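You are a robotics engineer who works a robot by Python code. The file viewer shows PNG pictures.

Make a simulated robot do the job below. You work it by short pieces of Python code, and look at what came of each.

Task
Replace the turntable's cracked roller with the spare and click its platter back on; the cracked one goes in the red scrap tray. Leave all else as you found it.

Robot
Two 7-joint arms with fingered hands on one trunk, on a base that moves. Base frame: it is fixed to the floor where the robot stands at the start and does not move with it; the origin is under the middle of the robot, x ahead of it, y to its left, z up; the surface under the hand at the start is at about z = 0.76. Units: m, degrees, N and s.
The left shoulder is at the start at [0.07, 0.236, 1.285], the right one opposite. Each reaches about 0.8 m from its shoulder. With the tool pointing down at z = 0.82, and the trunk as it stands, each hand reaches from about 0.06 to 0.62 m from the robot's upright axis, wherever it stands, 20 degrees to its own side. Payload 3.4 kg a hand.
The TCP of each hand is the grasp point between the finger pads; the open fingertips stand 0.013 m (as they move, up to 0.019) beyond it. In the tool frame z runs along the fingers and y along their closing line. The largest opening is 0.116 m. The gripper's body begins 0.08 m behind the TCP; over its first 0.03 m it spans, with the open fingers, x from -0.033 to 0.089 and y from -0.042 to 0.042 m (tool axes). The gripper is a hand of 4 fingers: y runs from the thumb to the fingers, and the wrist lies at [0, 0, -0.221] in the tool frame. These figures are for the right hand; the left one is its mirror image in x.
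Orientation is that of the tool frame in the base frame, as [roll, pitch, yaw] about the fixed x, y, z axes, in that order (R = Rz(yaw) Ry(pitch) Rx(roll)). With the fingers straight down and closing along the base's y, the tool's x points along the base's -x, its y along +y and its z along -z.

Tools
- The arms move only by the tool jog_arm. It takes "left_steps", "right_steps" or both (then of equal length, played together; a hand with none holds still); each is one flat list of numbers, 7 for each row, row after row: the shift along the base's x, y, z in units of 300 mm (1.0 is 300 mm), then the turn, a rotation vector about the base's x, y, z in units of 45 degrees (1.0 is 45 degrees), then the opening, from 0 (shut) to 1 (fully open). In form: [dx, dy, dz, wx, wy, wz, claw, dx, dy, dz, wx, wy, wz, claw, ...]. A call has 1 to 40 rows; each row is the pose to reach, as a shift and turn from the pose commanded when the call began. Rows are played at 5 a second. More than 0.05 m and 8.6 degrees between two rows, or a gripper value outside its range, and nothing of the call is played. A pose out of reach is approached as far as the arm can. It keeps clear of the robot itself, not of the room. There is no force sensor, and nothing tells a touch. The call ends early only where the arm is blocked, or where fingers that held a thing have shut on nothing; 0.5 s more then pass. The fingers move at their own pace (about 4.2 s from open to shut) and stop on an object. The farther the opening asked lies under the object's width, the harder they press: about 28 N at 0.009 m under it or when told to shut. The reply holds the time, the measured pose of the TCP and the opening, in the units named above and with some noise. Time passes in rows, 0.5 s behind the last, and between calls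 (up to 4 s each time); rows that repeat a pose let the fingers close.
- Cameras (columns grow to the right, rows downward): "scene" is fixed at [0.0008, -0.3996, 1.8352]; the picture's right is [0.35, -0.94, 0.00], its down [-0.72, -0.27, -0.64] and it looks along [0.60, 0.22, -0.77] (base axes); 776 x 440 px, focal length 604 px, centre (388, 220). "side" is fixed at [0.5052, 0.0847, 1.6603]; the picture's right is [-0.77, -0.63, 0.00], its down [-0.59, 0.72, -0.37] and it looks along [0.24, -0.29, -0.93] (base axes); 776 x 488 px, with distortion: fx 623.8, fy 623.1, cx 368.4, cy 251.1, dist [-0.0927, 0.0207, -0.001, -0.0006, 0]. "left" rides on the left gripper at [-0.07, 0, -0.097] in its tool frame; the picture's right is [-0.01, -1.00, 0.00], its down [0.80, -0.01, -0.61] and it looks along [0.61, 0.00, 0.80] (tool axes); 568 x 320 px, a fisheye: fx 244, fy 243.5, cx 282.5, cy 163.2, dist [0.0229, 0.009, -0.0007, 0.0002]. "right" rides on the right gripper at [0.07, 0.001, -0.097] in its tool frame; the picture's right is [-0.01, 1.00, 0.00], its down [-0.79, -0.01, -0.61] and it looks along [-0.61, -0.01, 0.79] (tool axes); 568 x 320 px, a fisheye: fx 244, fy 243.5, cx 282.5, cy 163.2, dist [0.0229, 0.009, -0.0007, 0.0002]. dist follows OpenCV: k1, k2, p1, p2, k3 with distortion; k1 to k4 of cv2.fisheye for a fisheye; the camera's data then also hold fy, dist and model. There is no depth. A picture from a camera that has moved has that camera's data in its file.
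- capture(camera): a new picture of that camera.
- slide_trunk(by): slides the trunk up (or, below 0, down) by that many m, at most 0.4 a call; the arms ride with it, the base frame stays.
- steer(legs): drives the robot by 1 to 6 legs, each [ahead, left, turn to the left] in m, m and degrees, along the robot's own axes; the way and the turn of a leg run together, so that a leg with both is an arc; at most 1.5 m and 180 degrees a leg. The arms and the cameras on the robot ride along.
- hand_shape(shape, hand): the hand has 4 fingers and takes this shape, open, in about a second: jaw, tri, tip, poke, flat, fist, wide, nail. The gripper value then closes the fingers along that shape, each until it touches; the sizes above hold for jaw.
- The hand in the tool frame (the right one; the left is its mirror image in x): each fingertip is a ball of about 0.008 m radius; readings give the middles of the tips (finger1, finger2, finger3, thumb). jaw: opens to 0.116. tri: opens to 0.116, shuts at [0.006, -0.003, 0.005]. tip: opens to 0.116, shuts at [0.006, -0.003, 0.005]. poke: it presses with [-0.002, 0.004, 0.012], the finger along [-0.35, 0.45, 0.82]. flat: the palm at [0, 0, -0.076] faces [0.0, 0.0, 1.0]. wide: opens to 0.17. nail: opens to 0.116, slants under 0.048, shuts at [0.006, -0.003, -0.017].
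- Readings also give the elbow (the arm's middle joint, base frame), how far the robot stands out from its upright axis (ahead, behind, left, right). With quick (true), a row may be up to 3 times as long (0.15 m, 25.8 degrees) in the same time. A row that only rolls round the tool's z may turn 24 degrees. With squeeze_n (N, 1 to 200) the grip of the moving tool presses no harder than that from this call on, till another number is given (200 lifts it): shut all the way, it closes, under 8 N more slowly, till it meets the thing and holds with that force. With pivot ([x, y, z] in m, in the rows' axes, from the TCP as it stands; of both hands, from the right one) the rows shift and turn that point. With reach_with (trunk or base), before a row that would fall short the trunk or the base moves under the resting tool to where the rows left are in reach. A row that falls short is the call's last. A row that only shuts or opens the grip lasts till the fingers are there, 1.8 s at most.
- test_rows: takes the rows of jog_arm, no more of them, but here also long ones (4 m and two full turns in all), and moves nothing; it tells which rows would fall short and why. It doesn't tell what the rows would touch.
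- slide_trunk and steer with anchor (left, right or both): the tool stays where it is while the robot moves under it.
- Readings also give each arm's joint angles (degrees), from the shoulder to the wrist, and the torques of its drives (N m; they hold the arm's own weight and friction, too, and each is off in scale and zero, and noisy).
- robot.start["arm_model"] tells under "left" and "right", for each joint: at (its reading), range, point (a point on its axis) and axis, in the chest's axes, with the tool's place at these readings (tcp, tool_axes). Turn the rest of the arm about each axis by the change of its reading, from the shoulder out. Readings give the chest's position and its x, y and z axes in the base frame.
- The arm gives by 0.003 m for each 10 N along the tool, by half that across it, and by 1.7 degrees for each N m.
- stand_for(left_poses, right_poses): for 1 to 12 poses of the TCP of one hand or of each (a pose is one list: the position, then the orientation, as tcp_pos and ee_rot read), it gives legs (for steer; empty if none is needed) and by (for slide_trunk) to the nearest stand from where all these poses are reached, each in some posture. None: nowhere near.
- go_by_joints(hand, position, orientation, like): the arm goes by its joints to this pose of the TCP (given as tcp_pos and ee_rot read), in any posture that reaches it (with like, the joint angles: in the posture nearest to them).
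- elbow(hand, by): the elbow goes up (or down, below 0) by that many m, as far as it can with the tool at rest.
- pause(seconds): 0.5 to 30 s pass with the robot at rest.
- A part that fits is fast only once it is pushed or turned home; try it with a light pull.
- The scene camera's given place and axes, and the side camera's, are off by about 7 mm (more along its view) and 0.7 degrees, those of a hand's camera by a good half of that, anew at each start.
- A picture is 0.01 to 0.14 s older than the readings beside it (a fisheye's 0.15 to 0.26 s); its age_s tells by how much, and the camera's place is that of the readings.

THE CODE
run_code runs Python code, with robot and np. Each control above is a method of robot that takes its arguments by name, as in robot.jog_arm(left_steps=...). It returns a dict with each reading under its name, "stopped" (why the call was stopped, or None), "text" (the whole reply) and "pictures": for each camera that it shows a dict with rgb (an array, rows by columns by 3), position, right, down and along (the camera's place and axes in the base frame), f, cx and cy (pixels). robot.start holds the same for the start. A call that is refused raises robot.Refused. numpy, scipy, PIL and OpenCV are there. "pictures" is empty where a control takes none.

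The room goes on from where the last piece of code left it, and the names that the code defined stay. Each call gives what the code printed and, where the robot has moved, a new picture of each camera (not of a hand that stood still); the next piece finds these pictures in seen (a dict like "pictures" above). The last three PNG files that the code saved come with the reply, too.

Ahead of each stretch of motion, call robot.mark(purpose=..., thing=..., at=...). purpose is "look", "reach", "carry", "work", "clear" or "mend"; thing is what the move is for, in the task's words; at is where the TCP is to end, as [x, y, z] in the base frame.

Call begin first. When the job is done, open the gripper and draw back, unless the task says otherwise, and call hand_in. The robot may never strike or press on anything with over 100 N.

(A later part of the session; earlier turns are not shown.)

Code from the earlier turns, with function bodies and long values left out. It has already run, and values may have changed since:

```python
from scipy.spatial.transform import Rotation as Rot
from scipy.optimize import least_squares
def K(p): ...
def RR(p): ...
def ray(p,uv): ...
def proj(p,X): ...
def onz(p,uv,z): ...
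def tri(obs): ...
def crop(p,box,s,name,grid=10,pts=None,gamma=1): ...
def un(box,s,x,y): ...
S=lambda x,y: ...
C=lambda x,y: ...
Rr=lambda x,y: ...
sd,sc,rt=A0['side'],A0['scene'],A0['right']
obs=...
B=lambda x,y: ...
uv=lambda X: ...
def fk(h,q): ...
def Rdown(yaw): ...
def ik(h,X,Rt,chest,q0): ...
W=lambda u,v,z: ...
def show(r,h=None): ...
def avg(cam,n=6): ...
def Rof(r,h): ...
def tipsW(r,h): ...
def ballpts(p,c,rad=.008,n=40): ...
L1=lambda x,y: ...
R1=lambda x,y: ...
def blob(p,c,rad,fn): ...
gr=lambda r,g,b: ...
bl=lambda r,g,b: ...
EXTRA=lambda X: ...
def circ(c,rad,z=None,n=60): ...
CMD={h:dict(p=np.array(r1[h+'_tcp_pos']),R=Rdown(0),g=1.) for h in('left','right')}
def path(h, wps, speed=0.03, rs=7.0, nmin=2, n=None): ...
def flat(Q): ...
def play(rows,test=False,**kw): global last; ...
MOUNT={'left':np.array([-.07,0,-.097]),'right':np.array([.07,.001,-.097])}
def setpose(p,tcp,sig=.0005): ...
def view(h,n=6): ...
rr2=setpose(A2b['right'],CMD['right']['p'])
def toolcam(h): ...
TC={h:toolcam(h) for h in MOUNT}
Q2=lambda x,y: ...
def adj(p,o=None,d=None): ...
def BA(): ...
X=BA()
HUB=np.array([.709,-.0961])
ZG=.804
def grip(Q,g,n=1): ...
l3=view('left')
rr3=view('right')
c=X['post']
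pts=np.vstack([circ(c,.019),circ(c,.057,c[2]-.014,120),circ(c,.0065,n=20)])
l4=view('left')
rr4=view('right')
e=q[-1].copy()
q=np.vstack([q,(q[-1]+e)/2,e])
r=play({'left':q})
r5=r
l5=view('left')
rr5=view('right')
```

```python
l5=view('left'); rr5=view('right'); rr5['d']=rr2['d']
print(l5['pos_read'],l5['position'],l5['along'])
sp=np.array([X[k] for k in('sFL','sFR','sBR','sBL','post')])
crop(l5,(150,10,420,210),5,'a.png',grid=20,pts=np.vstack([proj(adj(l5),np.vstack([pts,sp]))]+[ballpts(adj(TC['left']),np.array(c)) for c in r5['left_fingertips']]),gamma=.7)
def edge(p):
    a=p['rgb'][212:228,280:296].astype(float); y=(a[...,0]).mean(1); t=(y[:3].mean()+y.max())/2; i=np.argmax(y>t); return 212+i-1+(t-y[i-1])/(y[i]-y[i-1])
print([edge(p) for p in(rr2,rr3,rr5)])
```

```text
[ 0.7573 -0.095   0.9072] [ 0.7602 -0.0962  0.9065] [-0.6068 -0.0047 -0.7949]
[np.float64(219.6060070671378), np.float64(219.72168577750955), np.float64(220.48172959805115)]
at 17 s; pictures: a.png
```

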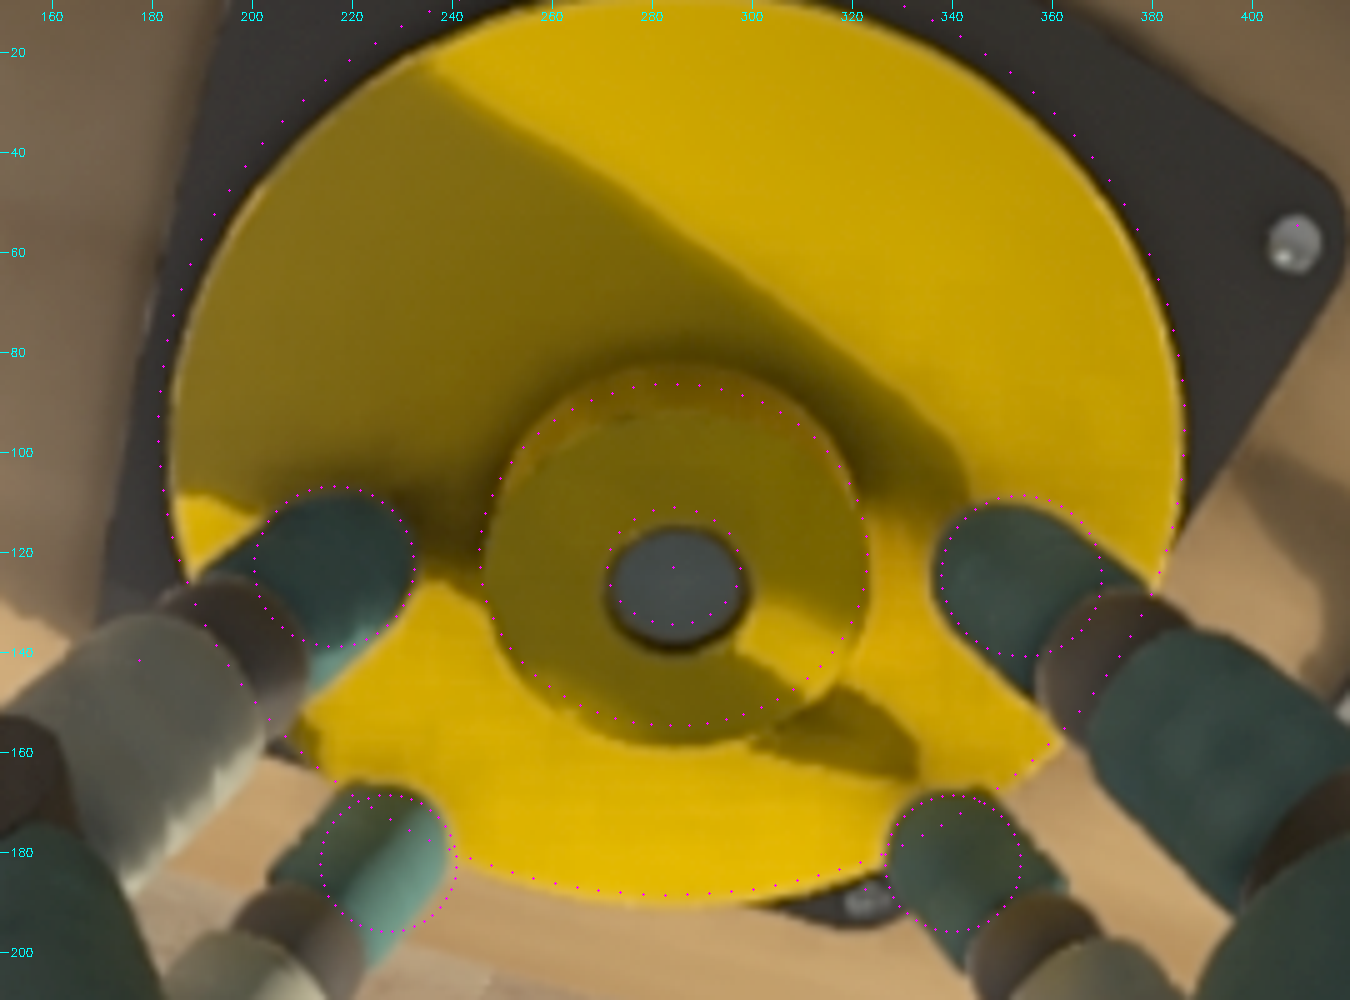

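```python
def loc(p,marks,sig=.003):
    def f(d):
        a=adj(p,None,d); return np.r_[np.concatenate([(proj(a,X[k] if isinstance(k,str) else k)[0]-q)/.4 for k,q in marks]),d[:3]/sig,d[3:]/.0015]
    s=least_squares(f,np.zeros(6),x_scale=.001); p['d']=s.x
    Rt=Rot.from_rotvec(s.x[3:]).as_matrix()@p['Rt']; t=p['position']+s.x[:3]-Rt@MOUNT[p['cam']]; p['true']=t; p['Rtrue']=Rt
    print('true tcp',t,'true-cmd',t-p['tcp'],'res',s.fun[:-6].round(1)); return t
Q5=lambda x,y:un((150,10),5,x,y)
t=loc(l5,[('post',Q5(678,586)),('sBR',Q5(1295,243)),('sFR',Q5(868,900))])
print('post in tool',(X['post']-t)@l5['Rtrue'])
```

```text
true tcp [ 0.6925 -0.0956  0.8098] true-cmd [0.0023 0.0005 0.0003] res [ 0.1  0.3  0.4 -0.1 -0.5 -0.5]
post in tool [-0.0165 -0.0005  0.0054]
at 17 s; pictures: none, as the robot has not moved
```

```python
G=np.array([.688,-.0964,.8042])
robot.mark(purpose='mend',thing='platter',at=list(G))
r=play({'left':grip(path('left',[(G,None,None)],speed=.004),0)}); show(r,'left'); r6=r
l6=view('left'); rr6=view('right'); print(edge(rr6))
crop(l6,(150,10,430,210),5,'a.png',grid=20,pts=np.vstack([proj(adj(l6),np.vstack([pts,sp]))]+[ballpts(adj(TC['left']),np.array(c)) for c in r['left_fingertips']]),gamma=.7)
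crop(rr6,(220,190,360,320),8,'b.png',gamma=.8,pts=proj(adj(rr2),pts))
```

```text
left cmd [ 0.688  -0.0964  0.8042] meas-cmd [-0.0004 -0.0012  0.0001]
time 19.5
stopped None
robot x, y, heading [0.2731, -0.1738, 0.0]
chest position [0.2736, -0.1735, 1.2845]
left_tcp_pos [0.6876, -0.0976, 0.8043]
left_ee_rot [179.7, 0.1, 179.7]
left_grip_width 0.0295
left_fingertips [[-0.0189, 0.0243, 0.0042], [0.0193, 0.0008, -0.0014], [0.0192, -0.009, -0.0002], [-0.0181, -0.0232, 0.0038]]
left_joint angles [18.3, 10.2, -41.8, 86.8, 19.4, -94.0, 130.1]
left_joint torques [7.67, -1.52, 1.63, 3.66, -0.18, 0.03, 0.11]
left_elbow [0.448, 0.0959, 1.0335]
L elbow uv [0.3812 0.2541 1.0335]
220.0956691515797
at 20 s; pictures: scene, left, side, a.png, b.png
```

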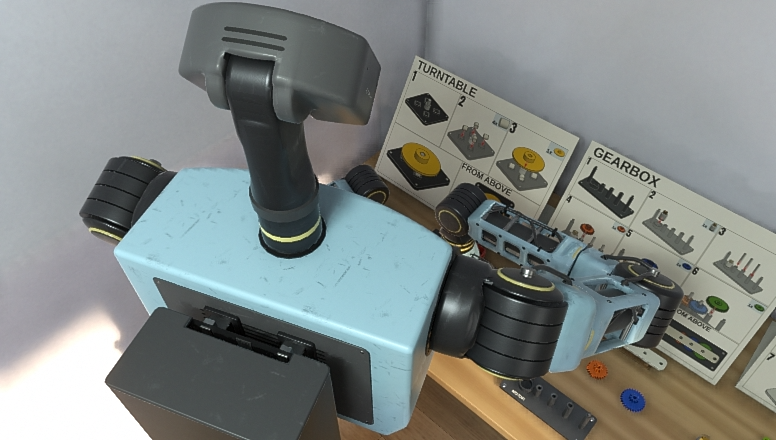

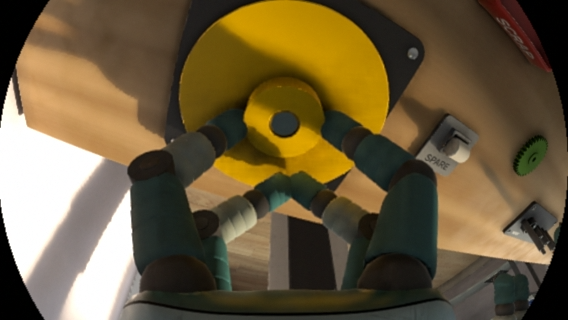

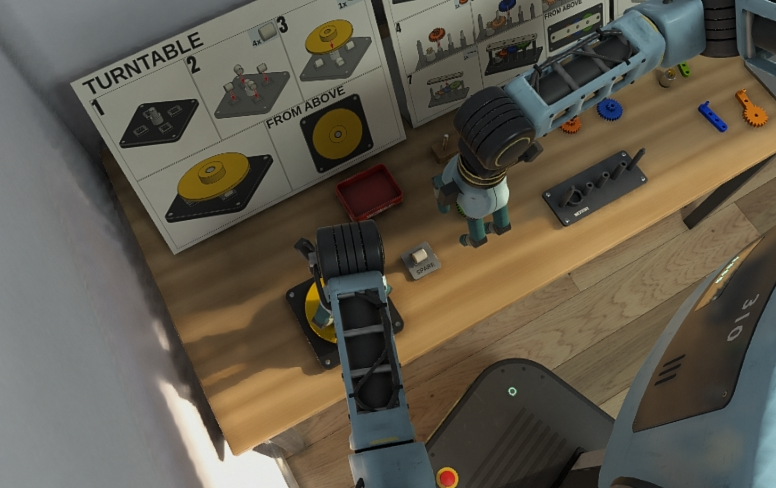

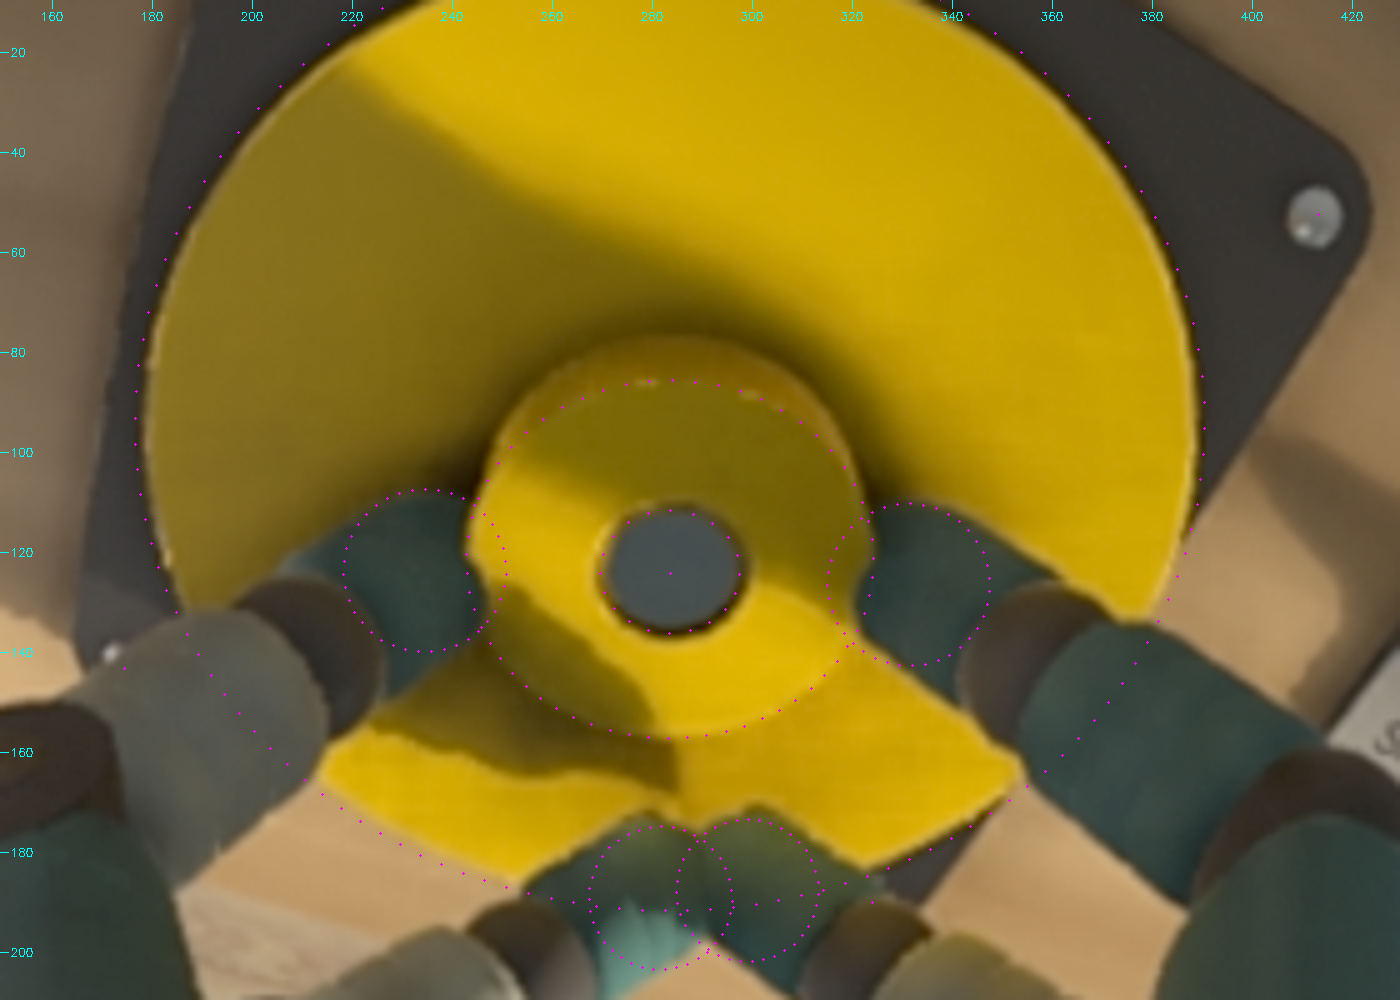

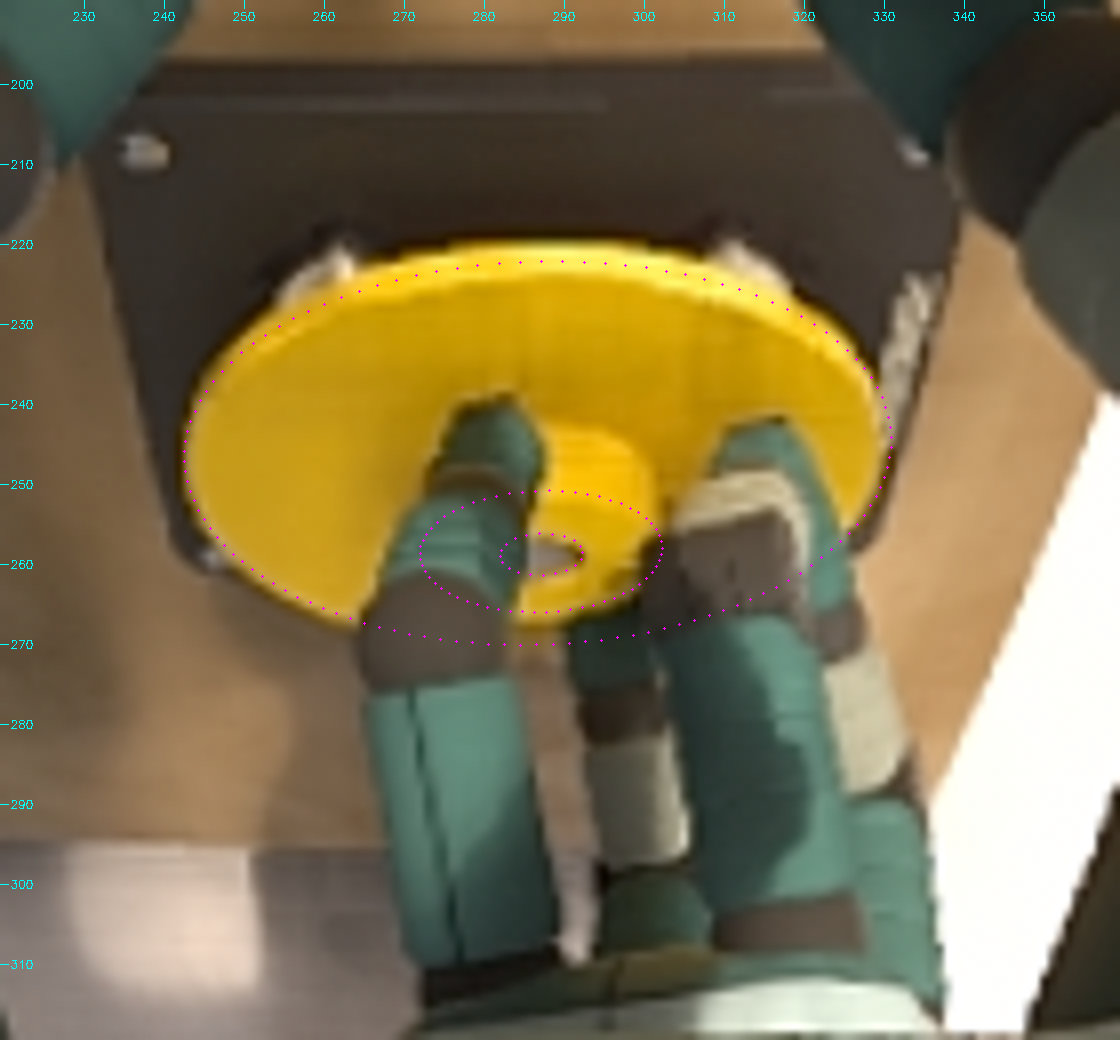

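```python
robot.mark(purpose='work',thing='platter',at=list(G+[0,0,.045]))
q=np.array([[0,0,z,0,0,0,0] for z in(.002,.005,.009,.014,.02,.028,.038,.045)])
r=play({'left':q}); show(r,'left'); r7=r
l7=view('left'); rr7=view('right')
crop(l7,(150,0,430,210),5,'a.png',grid=20,pts=proj(adj(l6),pts),gamma=.7)
crop(rr7,(220,190,360,320),8,'b.png',gamma=.8,pts=proj(adj(rr2),pts+[0,0,.0455]))
```

```text
left cmd [ 0.688  -0.0964  0.8492] meas-cmd [ 0.0004 -0.0007 -0.0008]
time 21.8
stopped None
robot x, y, heading [0.2731, -0.1738, 0.0]
chest position [0.2743, -0.1731, 1.2845]
left_tcp_pos [0.6884, -0.0971, 0.8484]
left_ee_rot [-180.0, -0.1, -179.9]
left_grip_width 0.0266
left_fingertips [[-0.0197, 0.0253, 0.0042], [0.019, 0.0015, -0.0007], [0.0191, -0.0089, 0.0012], [-0.018, -0.0234, 0.0041]]
left_joint angles [19.1, 10.4, -40.1, 94.0, 20.4, -101.8, 131.2]
left_joint torques [9.07, -2.26, 2.42, 4.79, -0.04, 0.1, -0.03]
left_elbow [0.4485, 0.0973, 1.0343]
L elbow uv [0.3812 0.2556 1.0343]
at 22 s; pictures: scene, left, side, a.png, b.png
```

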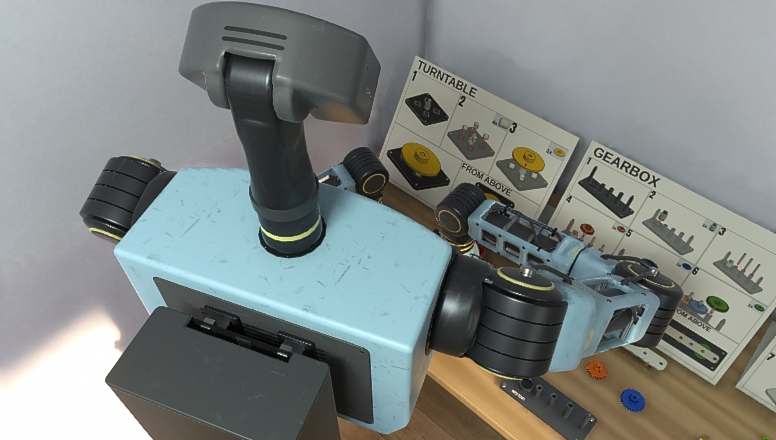

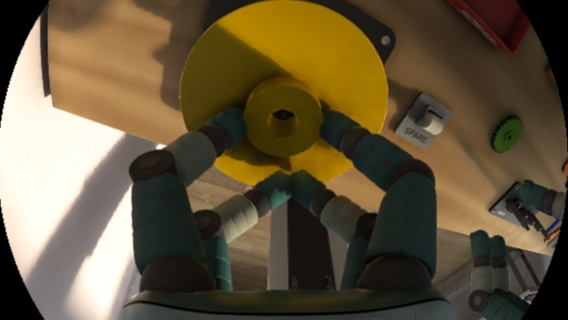

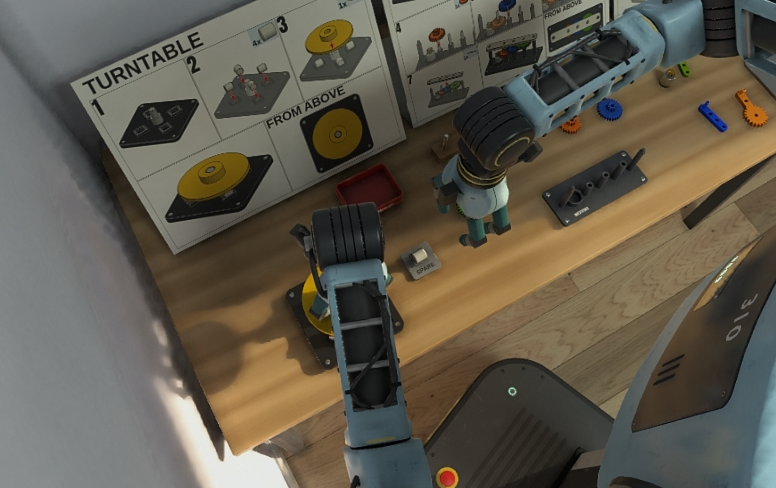

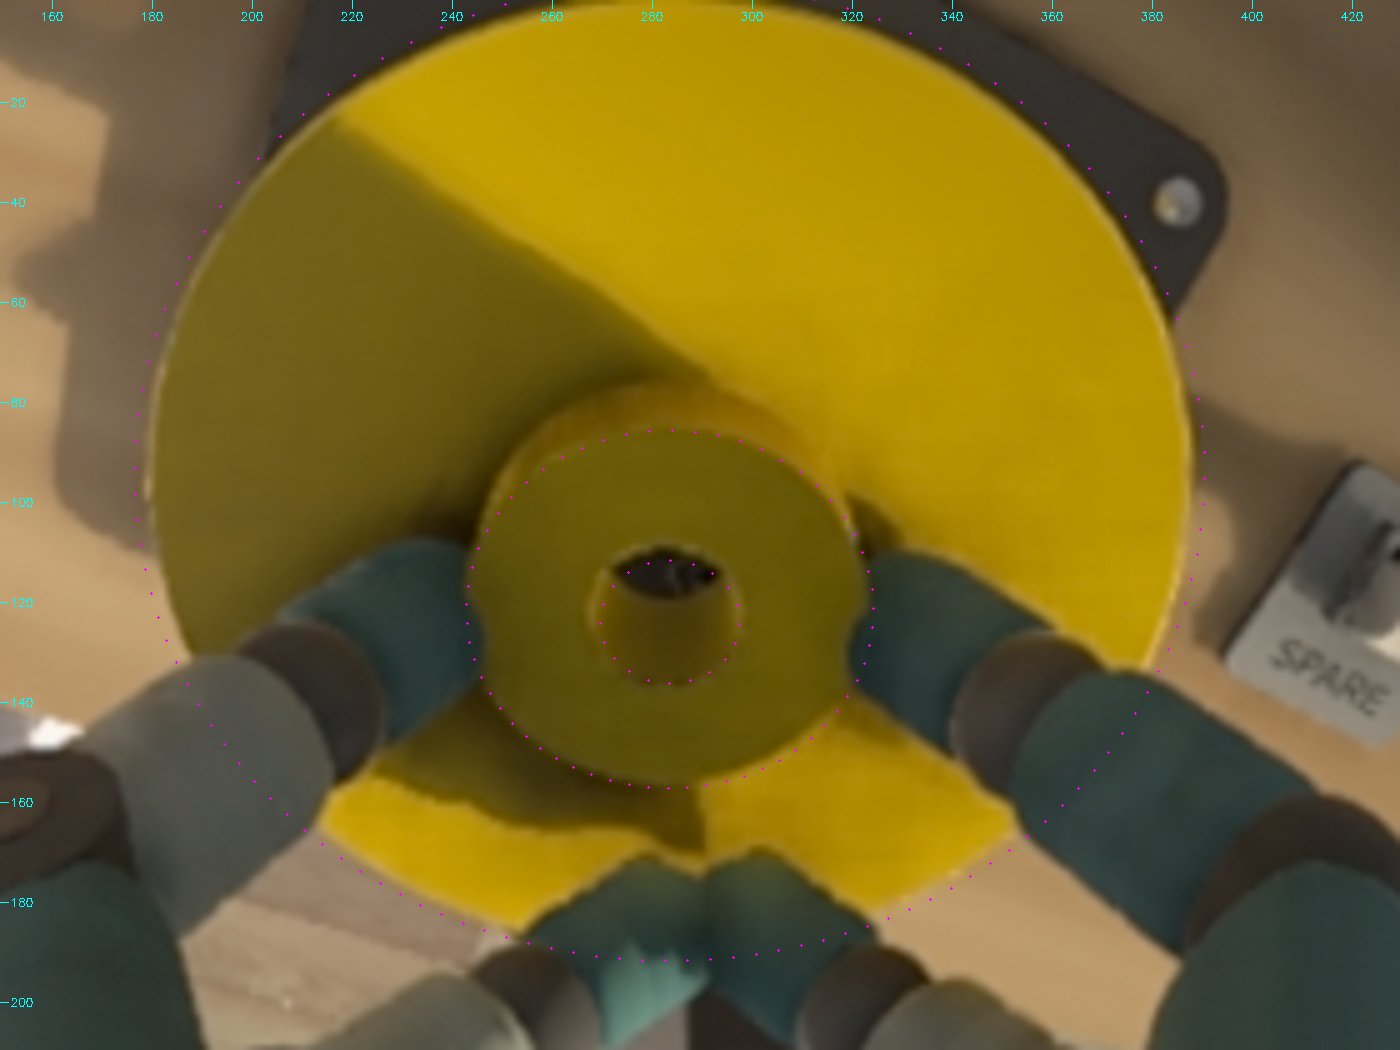

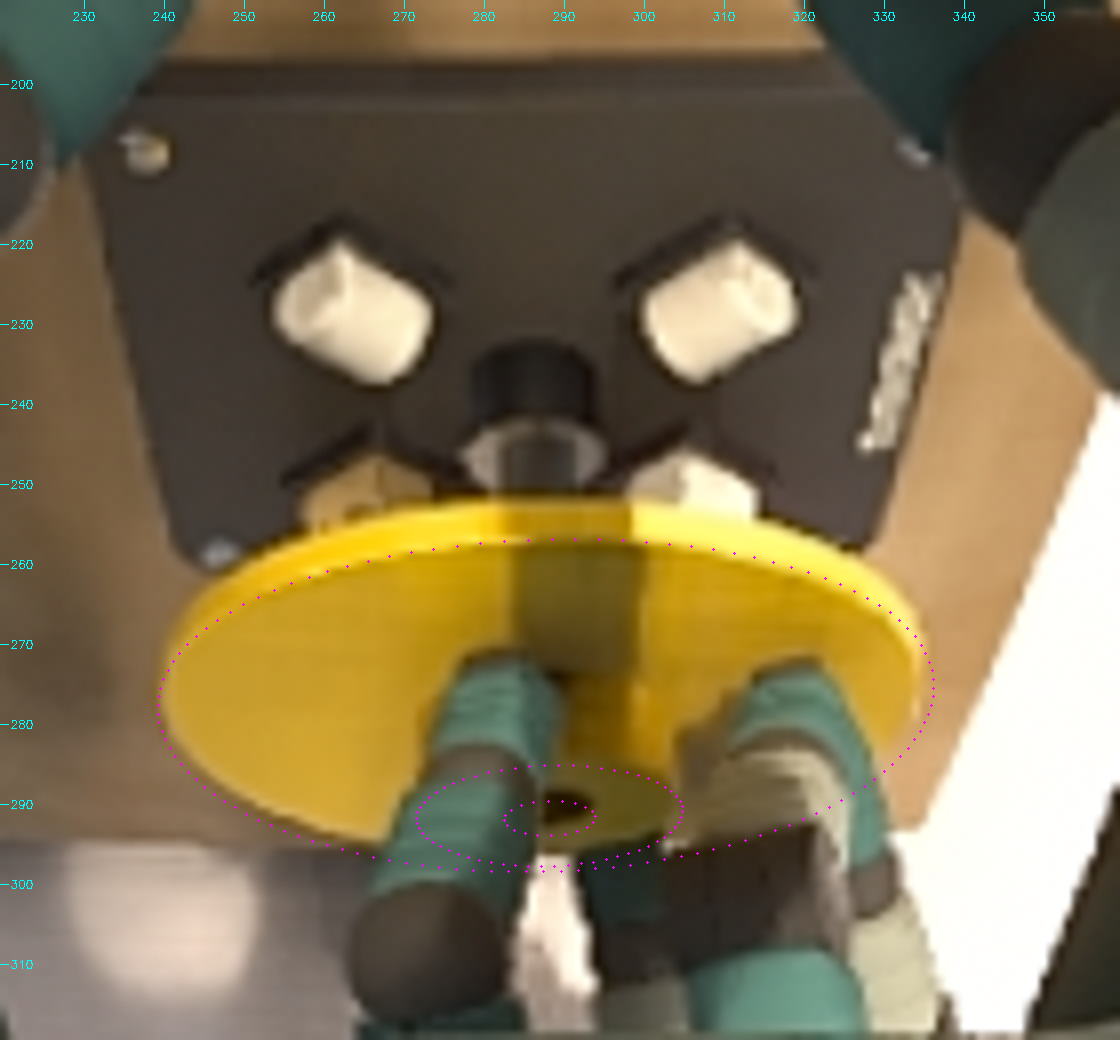

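```python
ASIDE=W(.52,.25,.855)
qq=np.array(r['left_joint angles']); ch=np.array(r['chest position'])
for s in np.linspace(.2,1,5):
    qq,e,el=ik('left',CMD['left']['p']*(1-s)+ASIDE*s,Rdown(0),ch,qq)
print(qq.round(),e,uv(el))
assert uv(el)[1]<.325
robot.mark(purpose='carry',thing='platter',at=list(ASIDE))
r=play({'left':path('left',[(ASIDE,None,None)],speed=.028)}); show(r,'left'); r8=r
l8=view('left'); rr8=view('right'); sd8=avg('side',10)
crop(sd8,(280,245,410,375),8,'a.png',gamma=.7)
crop(rr8,(220,190,360,290),9,'b.png',gamma=.8)
```

```text
[-10.  37. -24. 126.  29. -98. 129.] 0.0005635536364584115 [0.2255 0.3264 1.0587]
Traceback (most recent call last):
  File "code22", line 7, in <module>
    assert uv(el)[1]<.325
           ^^^^^^^^^^^^^^
AssertionError
at 22 s; pictures: none, as the robot has not moved
```

```python
for a in[(.52,.22),(.50,.20),(.54,.23),(.55,.25),(.52,.19)]:
    qq=np.array(r['left_joint angles'])
    for s in np.linspace(.2,1,5):
        qq,e,el=ik('left',CMD['left']['p']*(1-s)+W(*a,.855)*s,Rdown(0),ch,qq)
    print(a,qq.round(),uv(el))
def Rt_(yaw,tilt): return Rdown(yaw)@Rot.from_euler('y',-tilt,degrees=True).as_matrix()
print(Rt_(0,15))
for tl in(15,20):
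    qq,e,el=ik('right',W(.732,.209,.786),Rt_(23.4,tl),ch,np.array(r['right_joint angles'])); print(tl,qq.round(),e,[uv(x+ch) for x in fk('right',qq)[2][3:6]])
```

```text
(0.52, 0.22) [  -9.   35.  -29.  127.   25. -100.  132.] [0.2318 0.3157 1.0506]
(0.5, 0.2) [-12.  36. -32. 131.  22. -99. 135.] [0.2179 0.3129 1.0532]
(0.54, 0.23) [  -5.   33.  -29.  123.   26. -100.  130.] [0.2489 0.3151 1.0464]
(0.55, 0.25) [  -3.   34.  -26.  121.   29. -100.  128.] [0.2548 0.3205 1.0484]
(0.52, 0.19) [  -7.   32.  -34.  128.   22. -101.  136.] [0.2392 0.3035 1.0424]
[[-0.9659  0.      0.2588]
 [ 0.      1.      0.    ]
 [-0.2588  0.     -0.9659]]
15 [ 48. -11. -81.  44.  38. -60. -51.] 0.006823179287021695 [array([ 0.6217, -0.1065,  1.1113]), array([ 0.6577, -0.025 ,  1.0633]), array([0.6916, 0.1685, 0.9999])]
20 [ 45.  -7. -81.  52.  31. -58. -46.] 0.005080035338921409 [array([ 0.624 , -0.1256,  1.0987]), array([ 0.6548, -0.0412,  1.0521]), array([0.6785, 0.1554, 0.9941])]
at 22 s; pictures: none, as the robot has not moved
```

```python
ASIDE=W(.515,.195,.855)
robot.mark(purpose='carry',thing='platter',at=list(ASIDE))
r=play({'left':path('left',[(ASIDE,None,None)],speed=.028)}); show(r,'left'); r8=r
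l8=view('left'); rr8=view('right'); sd8=avg('side',10)
crop(sd8,(280,245,410,375),8,'a.png',gamma=.7)
crop(rr8,(220,190,360,290),9,'b.png',gamma=.8)
```

```text
left cmd [ 0.5506 -0.0083  0.855 ] meas-cmd [ 0.0011 -0.0003  0.0008]
time 24.0
stopped None
robot x, y, heading [0.2731, -0.1738, 0.0]
chest position [0.2735, -0.1726, 1.2843]
left_tcp_pos [0.5517, -0.0086, 0.8558]
left_ee_rot [-180.0, -0.1, -179.9]
left_grip_width 0.0272
left_fingertips [[-0.0197, 0.0253, 0.0042], [0.019, 0.0015, -0.0007], [0.0191, -0.0089, 0.0012], [-0.0193, -0.0223, 0.0026]]
left_joint angles [-8.3, 34.0, -33.9, 128.8, 22.6, -100.4, 136.2]
left_joint torques [2.92, 2.23, 2.27, 5.35, -0.04, 0.06, -0.02]
left_elbow [0.333, 0.2035, 1.0478]
L elbow uv [0.2347 0.3118 1.0478]
at 24 s; pictures: scene, left, side, a.png, b.png
```

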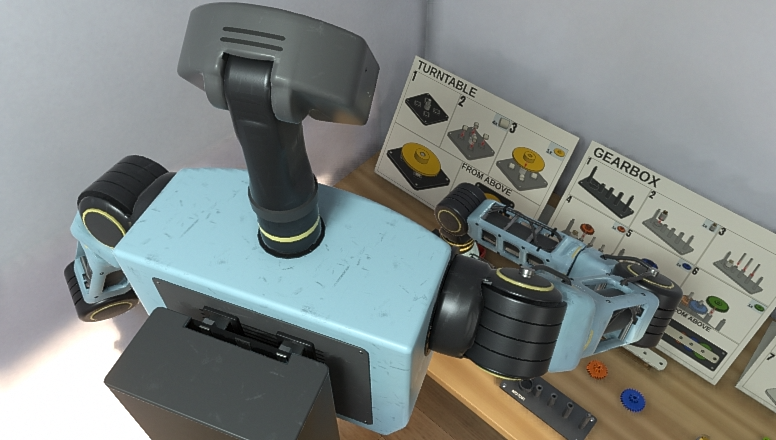

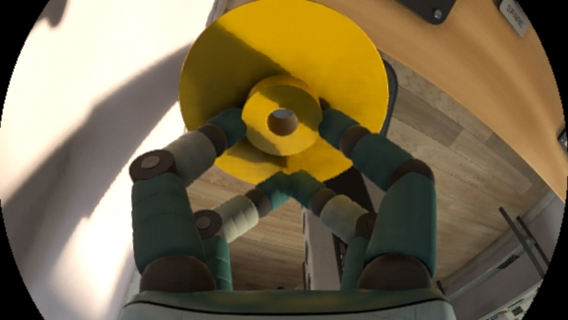

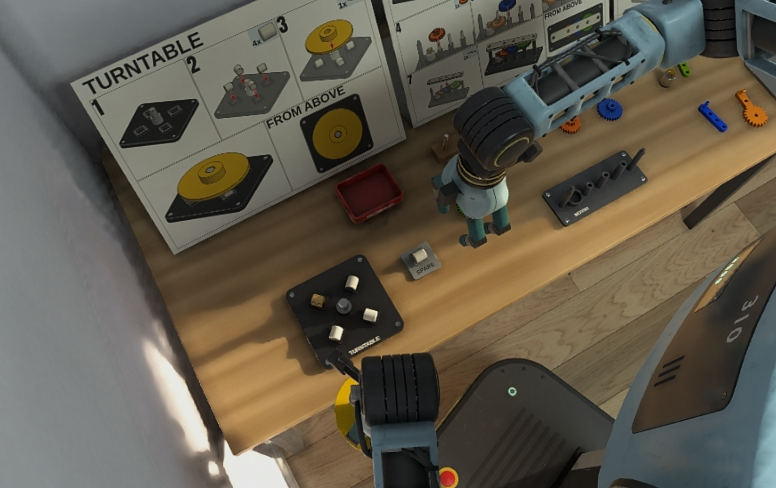

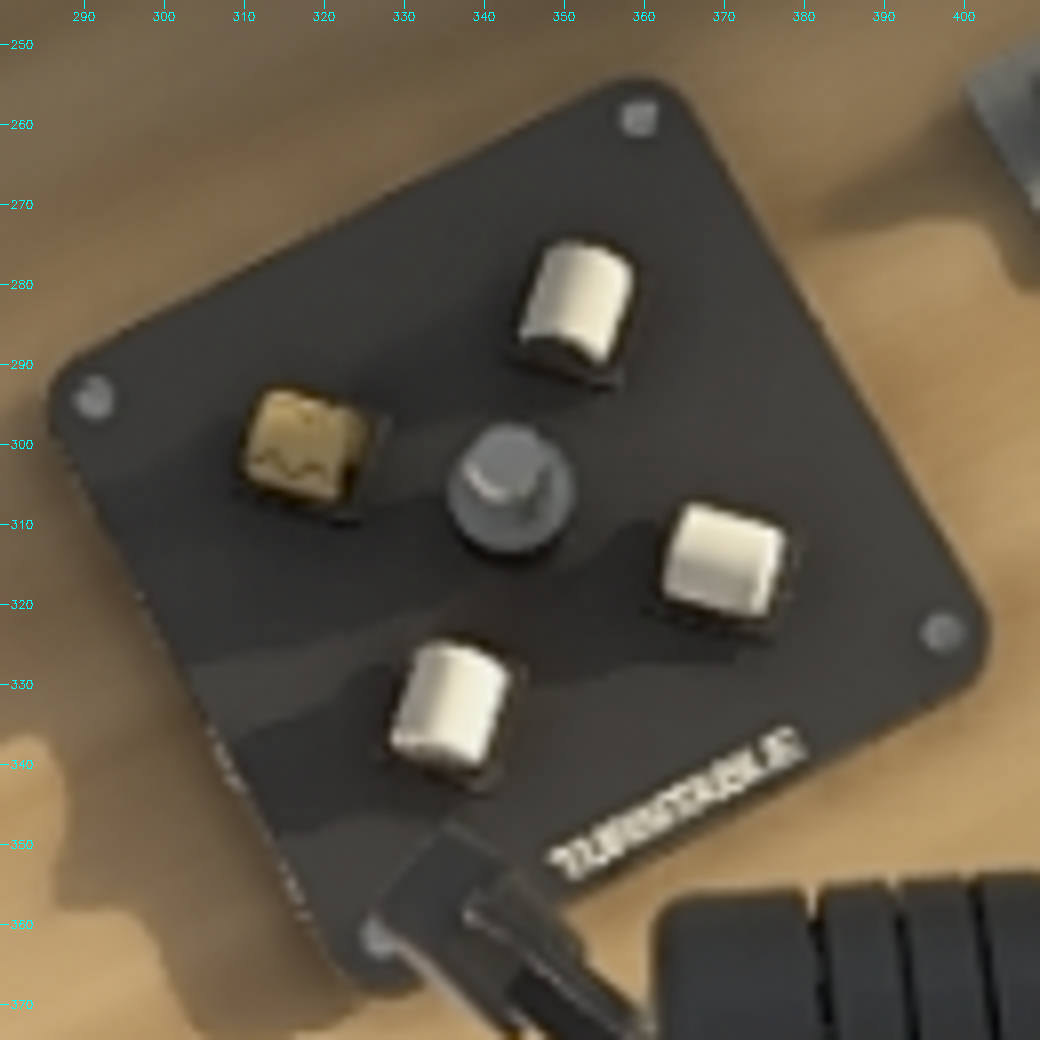

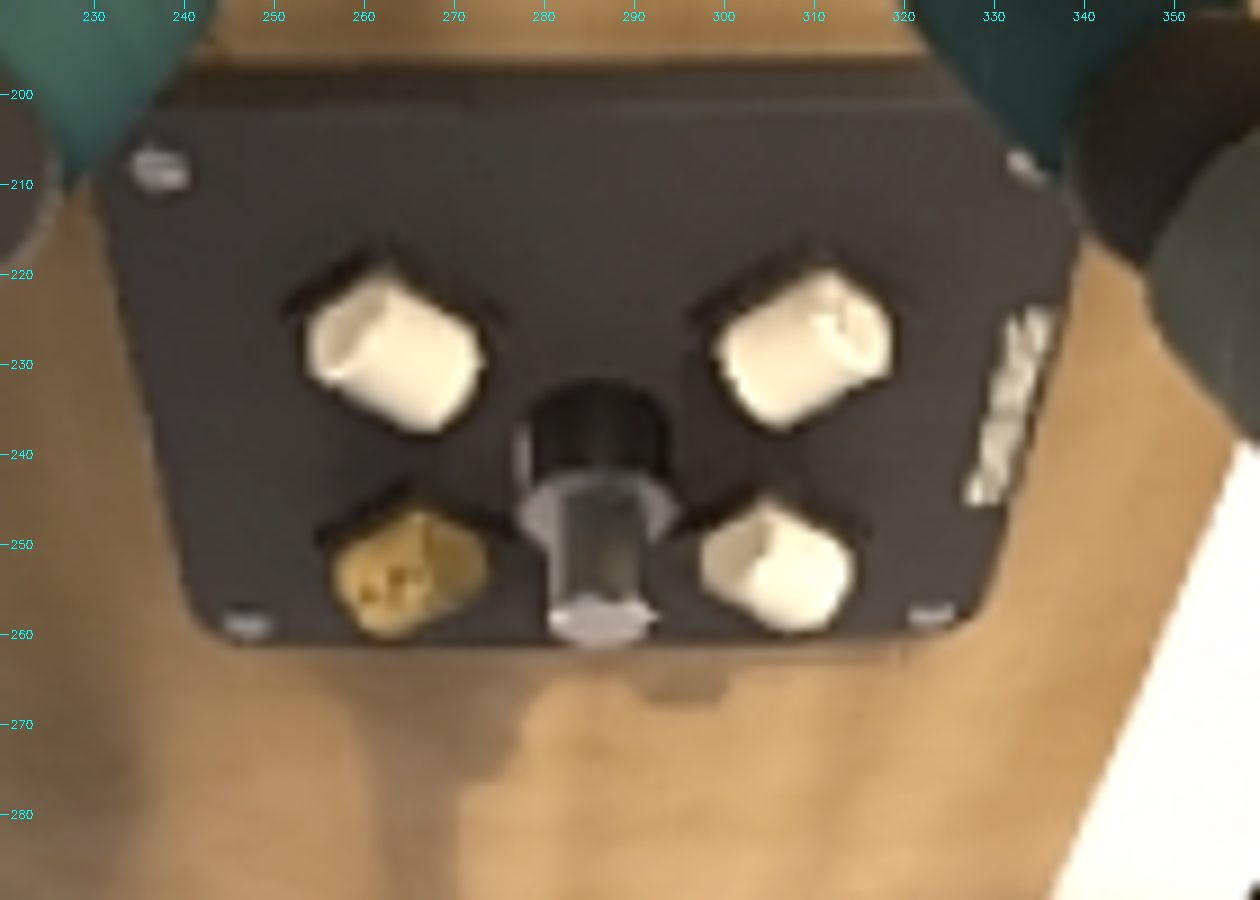

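```python
S8=lambda x,y:un((280,245),8,x,y); R8=lambda x,y:un((220,190),9,x,y)
obs['rBL']=[(sd,S8(306,445)),(rr2,R8(410,572))]
obs['rBR']=[(sd,S8(576,304)),(rr2,R8(394,353))]
obs['rFR']=[(sd,S8(724,560)),(rr2,R8(805,350))]
obs['rFL']=[(sd,S8(450,706)),(rr2,R8(776,566))]
obs['sBL']+=[(rr2,R8(246,625))]; obs['sFL']+=[(rr2,R8(931,615))]; obs['post']+=[(rr2,R8(600,622))]
X=BA()
for k in('rBL','rBR','rFR','rFL','sBL','sBR','sFR','sFL'):
    d=X[k]-X['post']; print(k,np.hypot(*d[:2]),np.degrees(np.arctan2(d[1],d[0])))
def cyl(c,yaw,rad=.008,L=.02,n=24):
    a=np.array([np.cos(np.radians(yaw)),np.sin(np.radians(yaw)),0]); b=np.array([-a[1],a[0],0]); z=np.array([0,0,1.])
    return np.array([c+s*L/2*a+rad*(np.cos(t)*b+np.sin(t)*z) for s in(-1,1) for t in np.linspace(0,2*np.pi,n,endpoint=False)])
rp=np.vstack([cyl(X[k],y) for k,y in(('rBL',23.5),('rFR',23.5),('rBR',113.5),('rFL',113.5),('spare',68.5))])
crop(rr8,(235,205,335,270),13,'b.png',gamma=.6,pts=proj(adj(rr2),rp))
crop(rr8,(240,115,310,175),14,'a.png',pts=proj(adj(rr2),rp))
crop(l6,(405,105,490,185),12,'c.png',pts=proj(adj(l6),rp),gamma=.7)
```

```text
scene [-0.0009  0.0002 -0.0032  0.003  -0.0015  0.0009] [0.0051 0.005  0.005  0.0038 0.0038 0.0031]
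side [-0.0019 -0.0006  0.0041  0.0038 -0.0052  0.0011] [0.0039 0.0043 0.0028 0.0046 0.0041 0.0029]
left [-0.0016 -0.0019 -0.0059 -0.0027  0.0035 -0.0008] [0.0005 0.0005 0.0006 0.0034 0.003  0.0025]
right [-0.0018 -0.0023  0.0026  0.0046  0.0167 -0.0009] [0.0004 0.0004 0.0005 0.0024 0.0021 0.0018]
 view left [ 0.6652 -0.0557  0.9203] [ 0.      0.0001 -0.     -0.      0.0001 -0.0001]
 view right [ 0.7592 -0.464   0.9476] [ 0.0002 -0.      0.0001  0.0001 -0.0004 -0.0006]
 view left [ 0.708 -0.096  0.837] [ 0.0003 -0.0005  0.0001 -0.0007 -0.0002  0.0002]
 view right [ 0.6428 -0.286   0.871 ] [-0.0005  0.0001 -0.0001 -0.0001  0.0006  0.0013]
 view right [ 0.4888 -0.2918  0.9477] [-0.0004  0.0012 -0.0001  0.0006  0.0003  0.0004]
post [ 0.709  -0.0962  0.8044] [0.0005 0.0005 0.0007] [0.1, 0.1, 0.3, 0.2, 0.2, 0.4]
sFL [ 0.6765 -0.0204  0.77  ] [0.0006 0.0006 0.0008] [0.0, 0.1, 0.1, 0.0]
sFR [ 0.6338 -0.1282  0.77  ] [0.0006 0.0005 0.0007] [0.1, 0.3, 0.3, 0.1, 0.3]
sBR [ 0.7417 -0.1714  0.77  ] [0.0005 0.0005 0.0007] [0.0, 0.2, 0.2, 0.1, 0.1, 0.1, 0.3]
sBL [ 0.7843 -0.0634  0.77  ] [0.0006 0.0006 0.0008] [0.1, 0.0, 0.2, 0.2, 0.5]
spare [ 0.6747 -0.2334  0.7715] [0.0006 0.0006 0.0009] [0.1, 0.2, 0.2, 0.2, 0.4]
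green [ 0.6664 -0.3601  0.7627] [0.0009 0.0011 0.0014] [0.1, 0.2, 0.2]
blue [ 0.5865 -0.6609  0.7651] [0.0017 0.0029 0.0029] [0.0, 0.0, 0.0]
rBL [ 0.7462 -0.0803  0.7777] [0.0007 0.0007 0.001 ] [0.2, 0.2]
rBR [ 0.7251 -0.133   0.7774] [0.0006 0.0007 0.0009] [0.0, 0.0]
rFR [ 0.6723 -0.112   0.7777] [0.0006 0.0007 0.0009] [0.0, 0.0]
rFL [ 0.693  -0.0594  0.7776] [0.0007 0.0007 0.001 ] [0.1, 0.1]
fix [[1.1, 1.6], [-0.8, 0.8], [-2.0, -0.7], [0.9, -0.5], [-0.9, 0.0], [-0.6, 0.1], [0.9, 1.0], [0.2, 0.5], [0.7, 0.1], [0.2, 1.3], [-0.5, 1.2], [-1.1, -2.3], [0.6, -0.1], [-1.1, 0.3], [-1.0, 1.0], [-0.3, -1.7]]
chi 59.94635960222608 94
rBL 0.0404313942927457 23.167808114392578
rBR 0.04015840198429565 -66.33309850130124
rFR 0.039960253375405215 -156.60826503463625
rFL 0.040122347031159314 113.44682665728408
sBL 0.08212490940778945 23.53819164526452
sBR 0.08198937688419002 -66.52543136206717
sFR 0.08172107299113841 -156.95820139113096
sFL 0.08249344636092527 113.22768334657039
at 24 s; pictures: b.png, a.png, c.png
```

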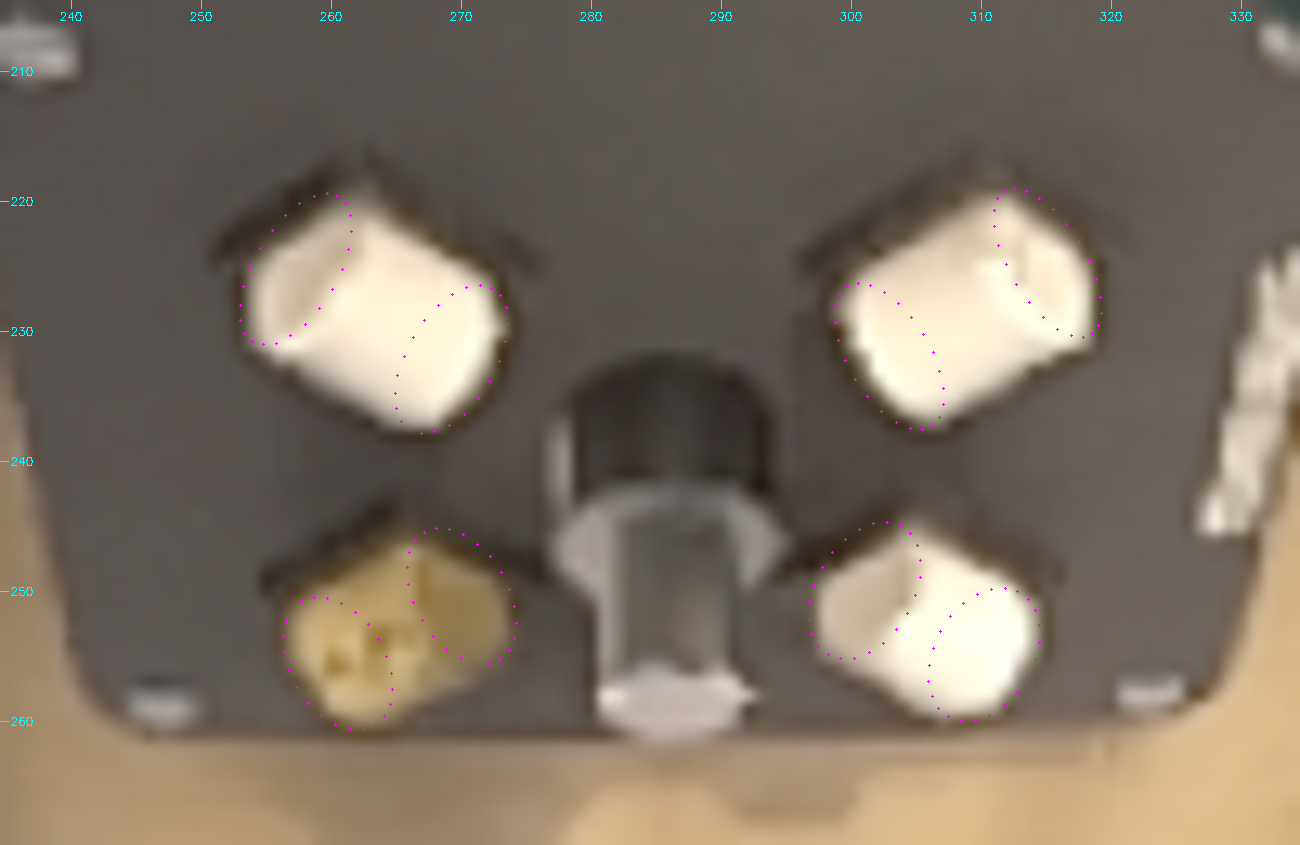

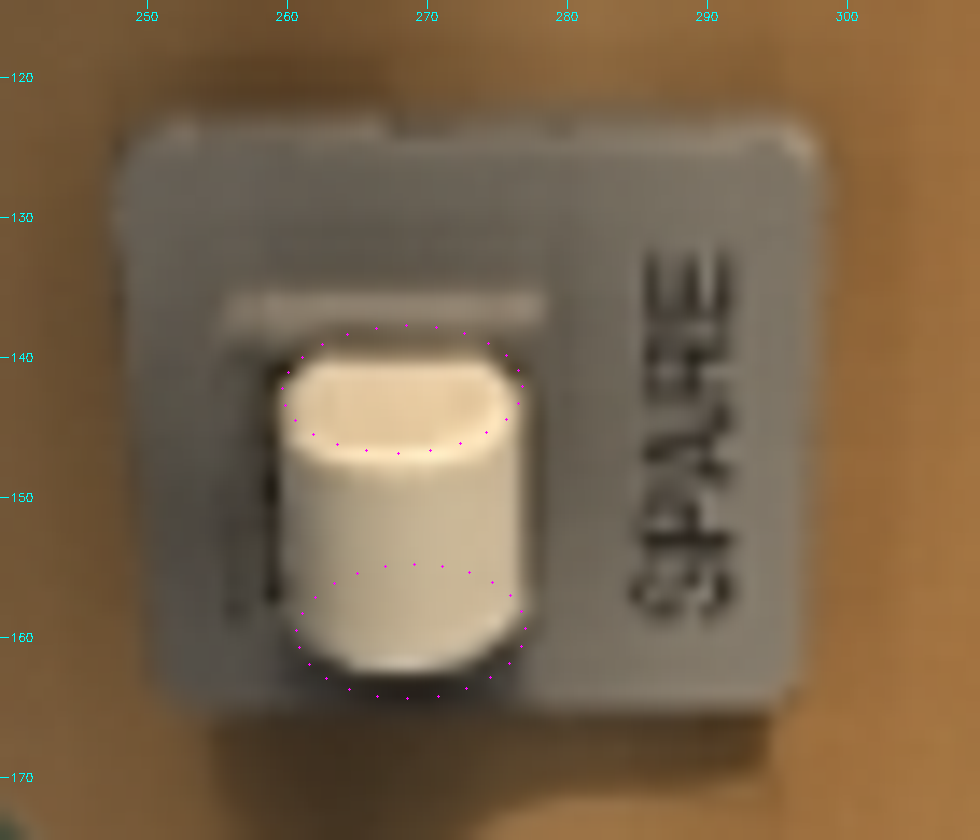

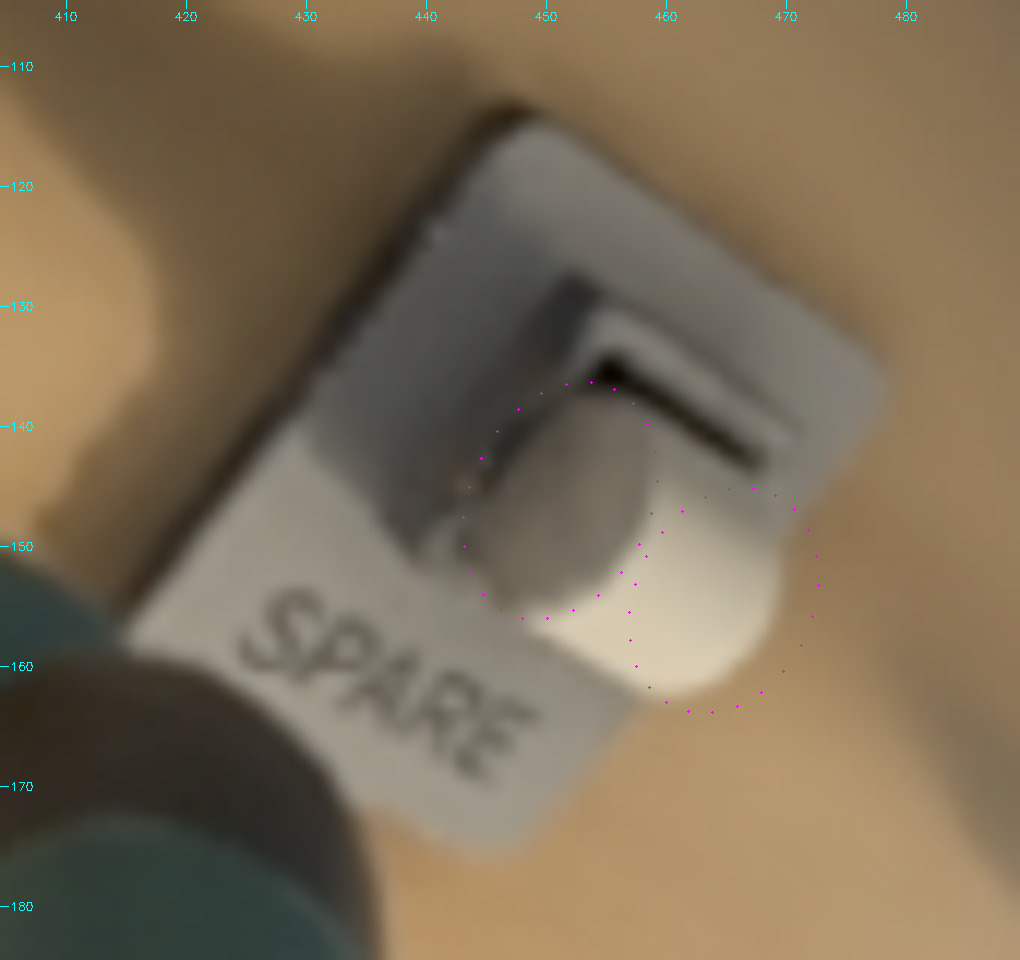

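```python
PIN=np.array([.0193,0,.004]); TILT=16
def tcp_for(pin,R): return np.array(pin)-R@PIN
RB=Rt_(23.4,TILT); DB=np.array([np.cos(np.radians(23.4)),np.sin(np.radians(23.4)),0])
POCK=np.r_[(X['post']+.0401*DB)[:2],.777]
pre=tcp_for(POCK+[0,0,.03],RB); c0=CMD['right']['p']
mid=c0+.8*(pre-c0); mid[2]=.85
Rm=Rot.from_rotvec(.85*Rot.from_matrix(RB@CMD['right']['R'].T).as_rotvec()).as_matrix()@CMD['right']['R']
q=path('right',[(mid,Rm,.028),(pre,RB,.028)])
t=robot.test_rows(right_steps=flat(q))['text']; print(len(q),t)
assert 'every row is in reach' in t
robot.mark(purpose='reach',thing='cracked roller',at=list(pre))
r=play({'right':q}); show(r); r9=r
rr9=view('right')
sp=np.array([X[k] for k in('sFL','sFR','sBR','sBL','post')])
crop(rr9,(130,0,440,240),4.5,'a.png',grid=20,pts=np.vstack([proj(adj(rr9),np.vstack([rp,sp]))]+[ballpts(adj(TC['right']),np.array(c)) for c in r['right_fingertips']]),gamma=.7)
```

```text
11 every row is in reach
right fingertips at the last pose, as now bent (base frame): [[0.735, -0.054, 0.807], [0.768, -0.04, 0.818], [0.791, -0.091, 0.818], [0.757, -0.106, 0.806]]
right cmd [ 0.7618 -0.0733  0.8162] meas-cmd [-0.0002  0.0003 -0.0007]
time 27.2
stopped None
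robot x, y, heading [0.2731, -0.1738, 0.0]
chest position [0.2747, -0.1712, 1.2843]
left_tcp_pos [0.5505, -0.0084, 0.8555]
left_ee_rot [-180.0, -0.2, -179.9]
left_grip_width 0.0272
left_fingertips [[-0.0197, 0.0253, 0.0042], [0.019, 0.0015, -0.0007], [0.0191, -0.0089, 0.0012], [-0.018, -0.0231, 0.0034]]
left_joint angles [-8.4, 34.0, -33.9, 128.8, 22.6, -100.4, 136.3]
left_joint torques [3.39, 2.28, 2.25, 5.07, 0.0, 0.09, -0.04]
left_elbow [0.333, 0.2035, 1.0478]
right_tcp_pos [0.7616, -0.073, 0.8155]
right_ee_rot [-179.8, 15.8, -156.6]
right_grip_width 0.0296
right_fingertips [[0.0193, 0.0231, 0.004], [-0.0192, 0.0216, 0.0037], [-0.0187, -0.0232, 0.0034], [0.0189, -0.0222, 0.0036]]
right_joint angles [47.5, -7.7, -77.1, 53.6, 34.7, -66.5, -49.2]
right_joint torques [11.46, -4.59, 2.88, 4.18, -0.34, 0.16, 0.0]
right_elbow [0.5435, -0.3438, 1.1108]
L elbow uv [0.2347 0.3118 1.0478]
at 27 s; pictures: scene, right, side, a.png
```

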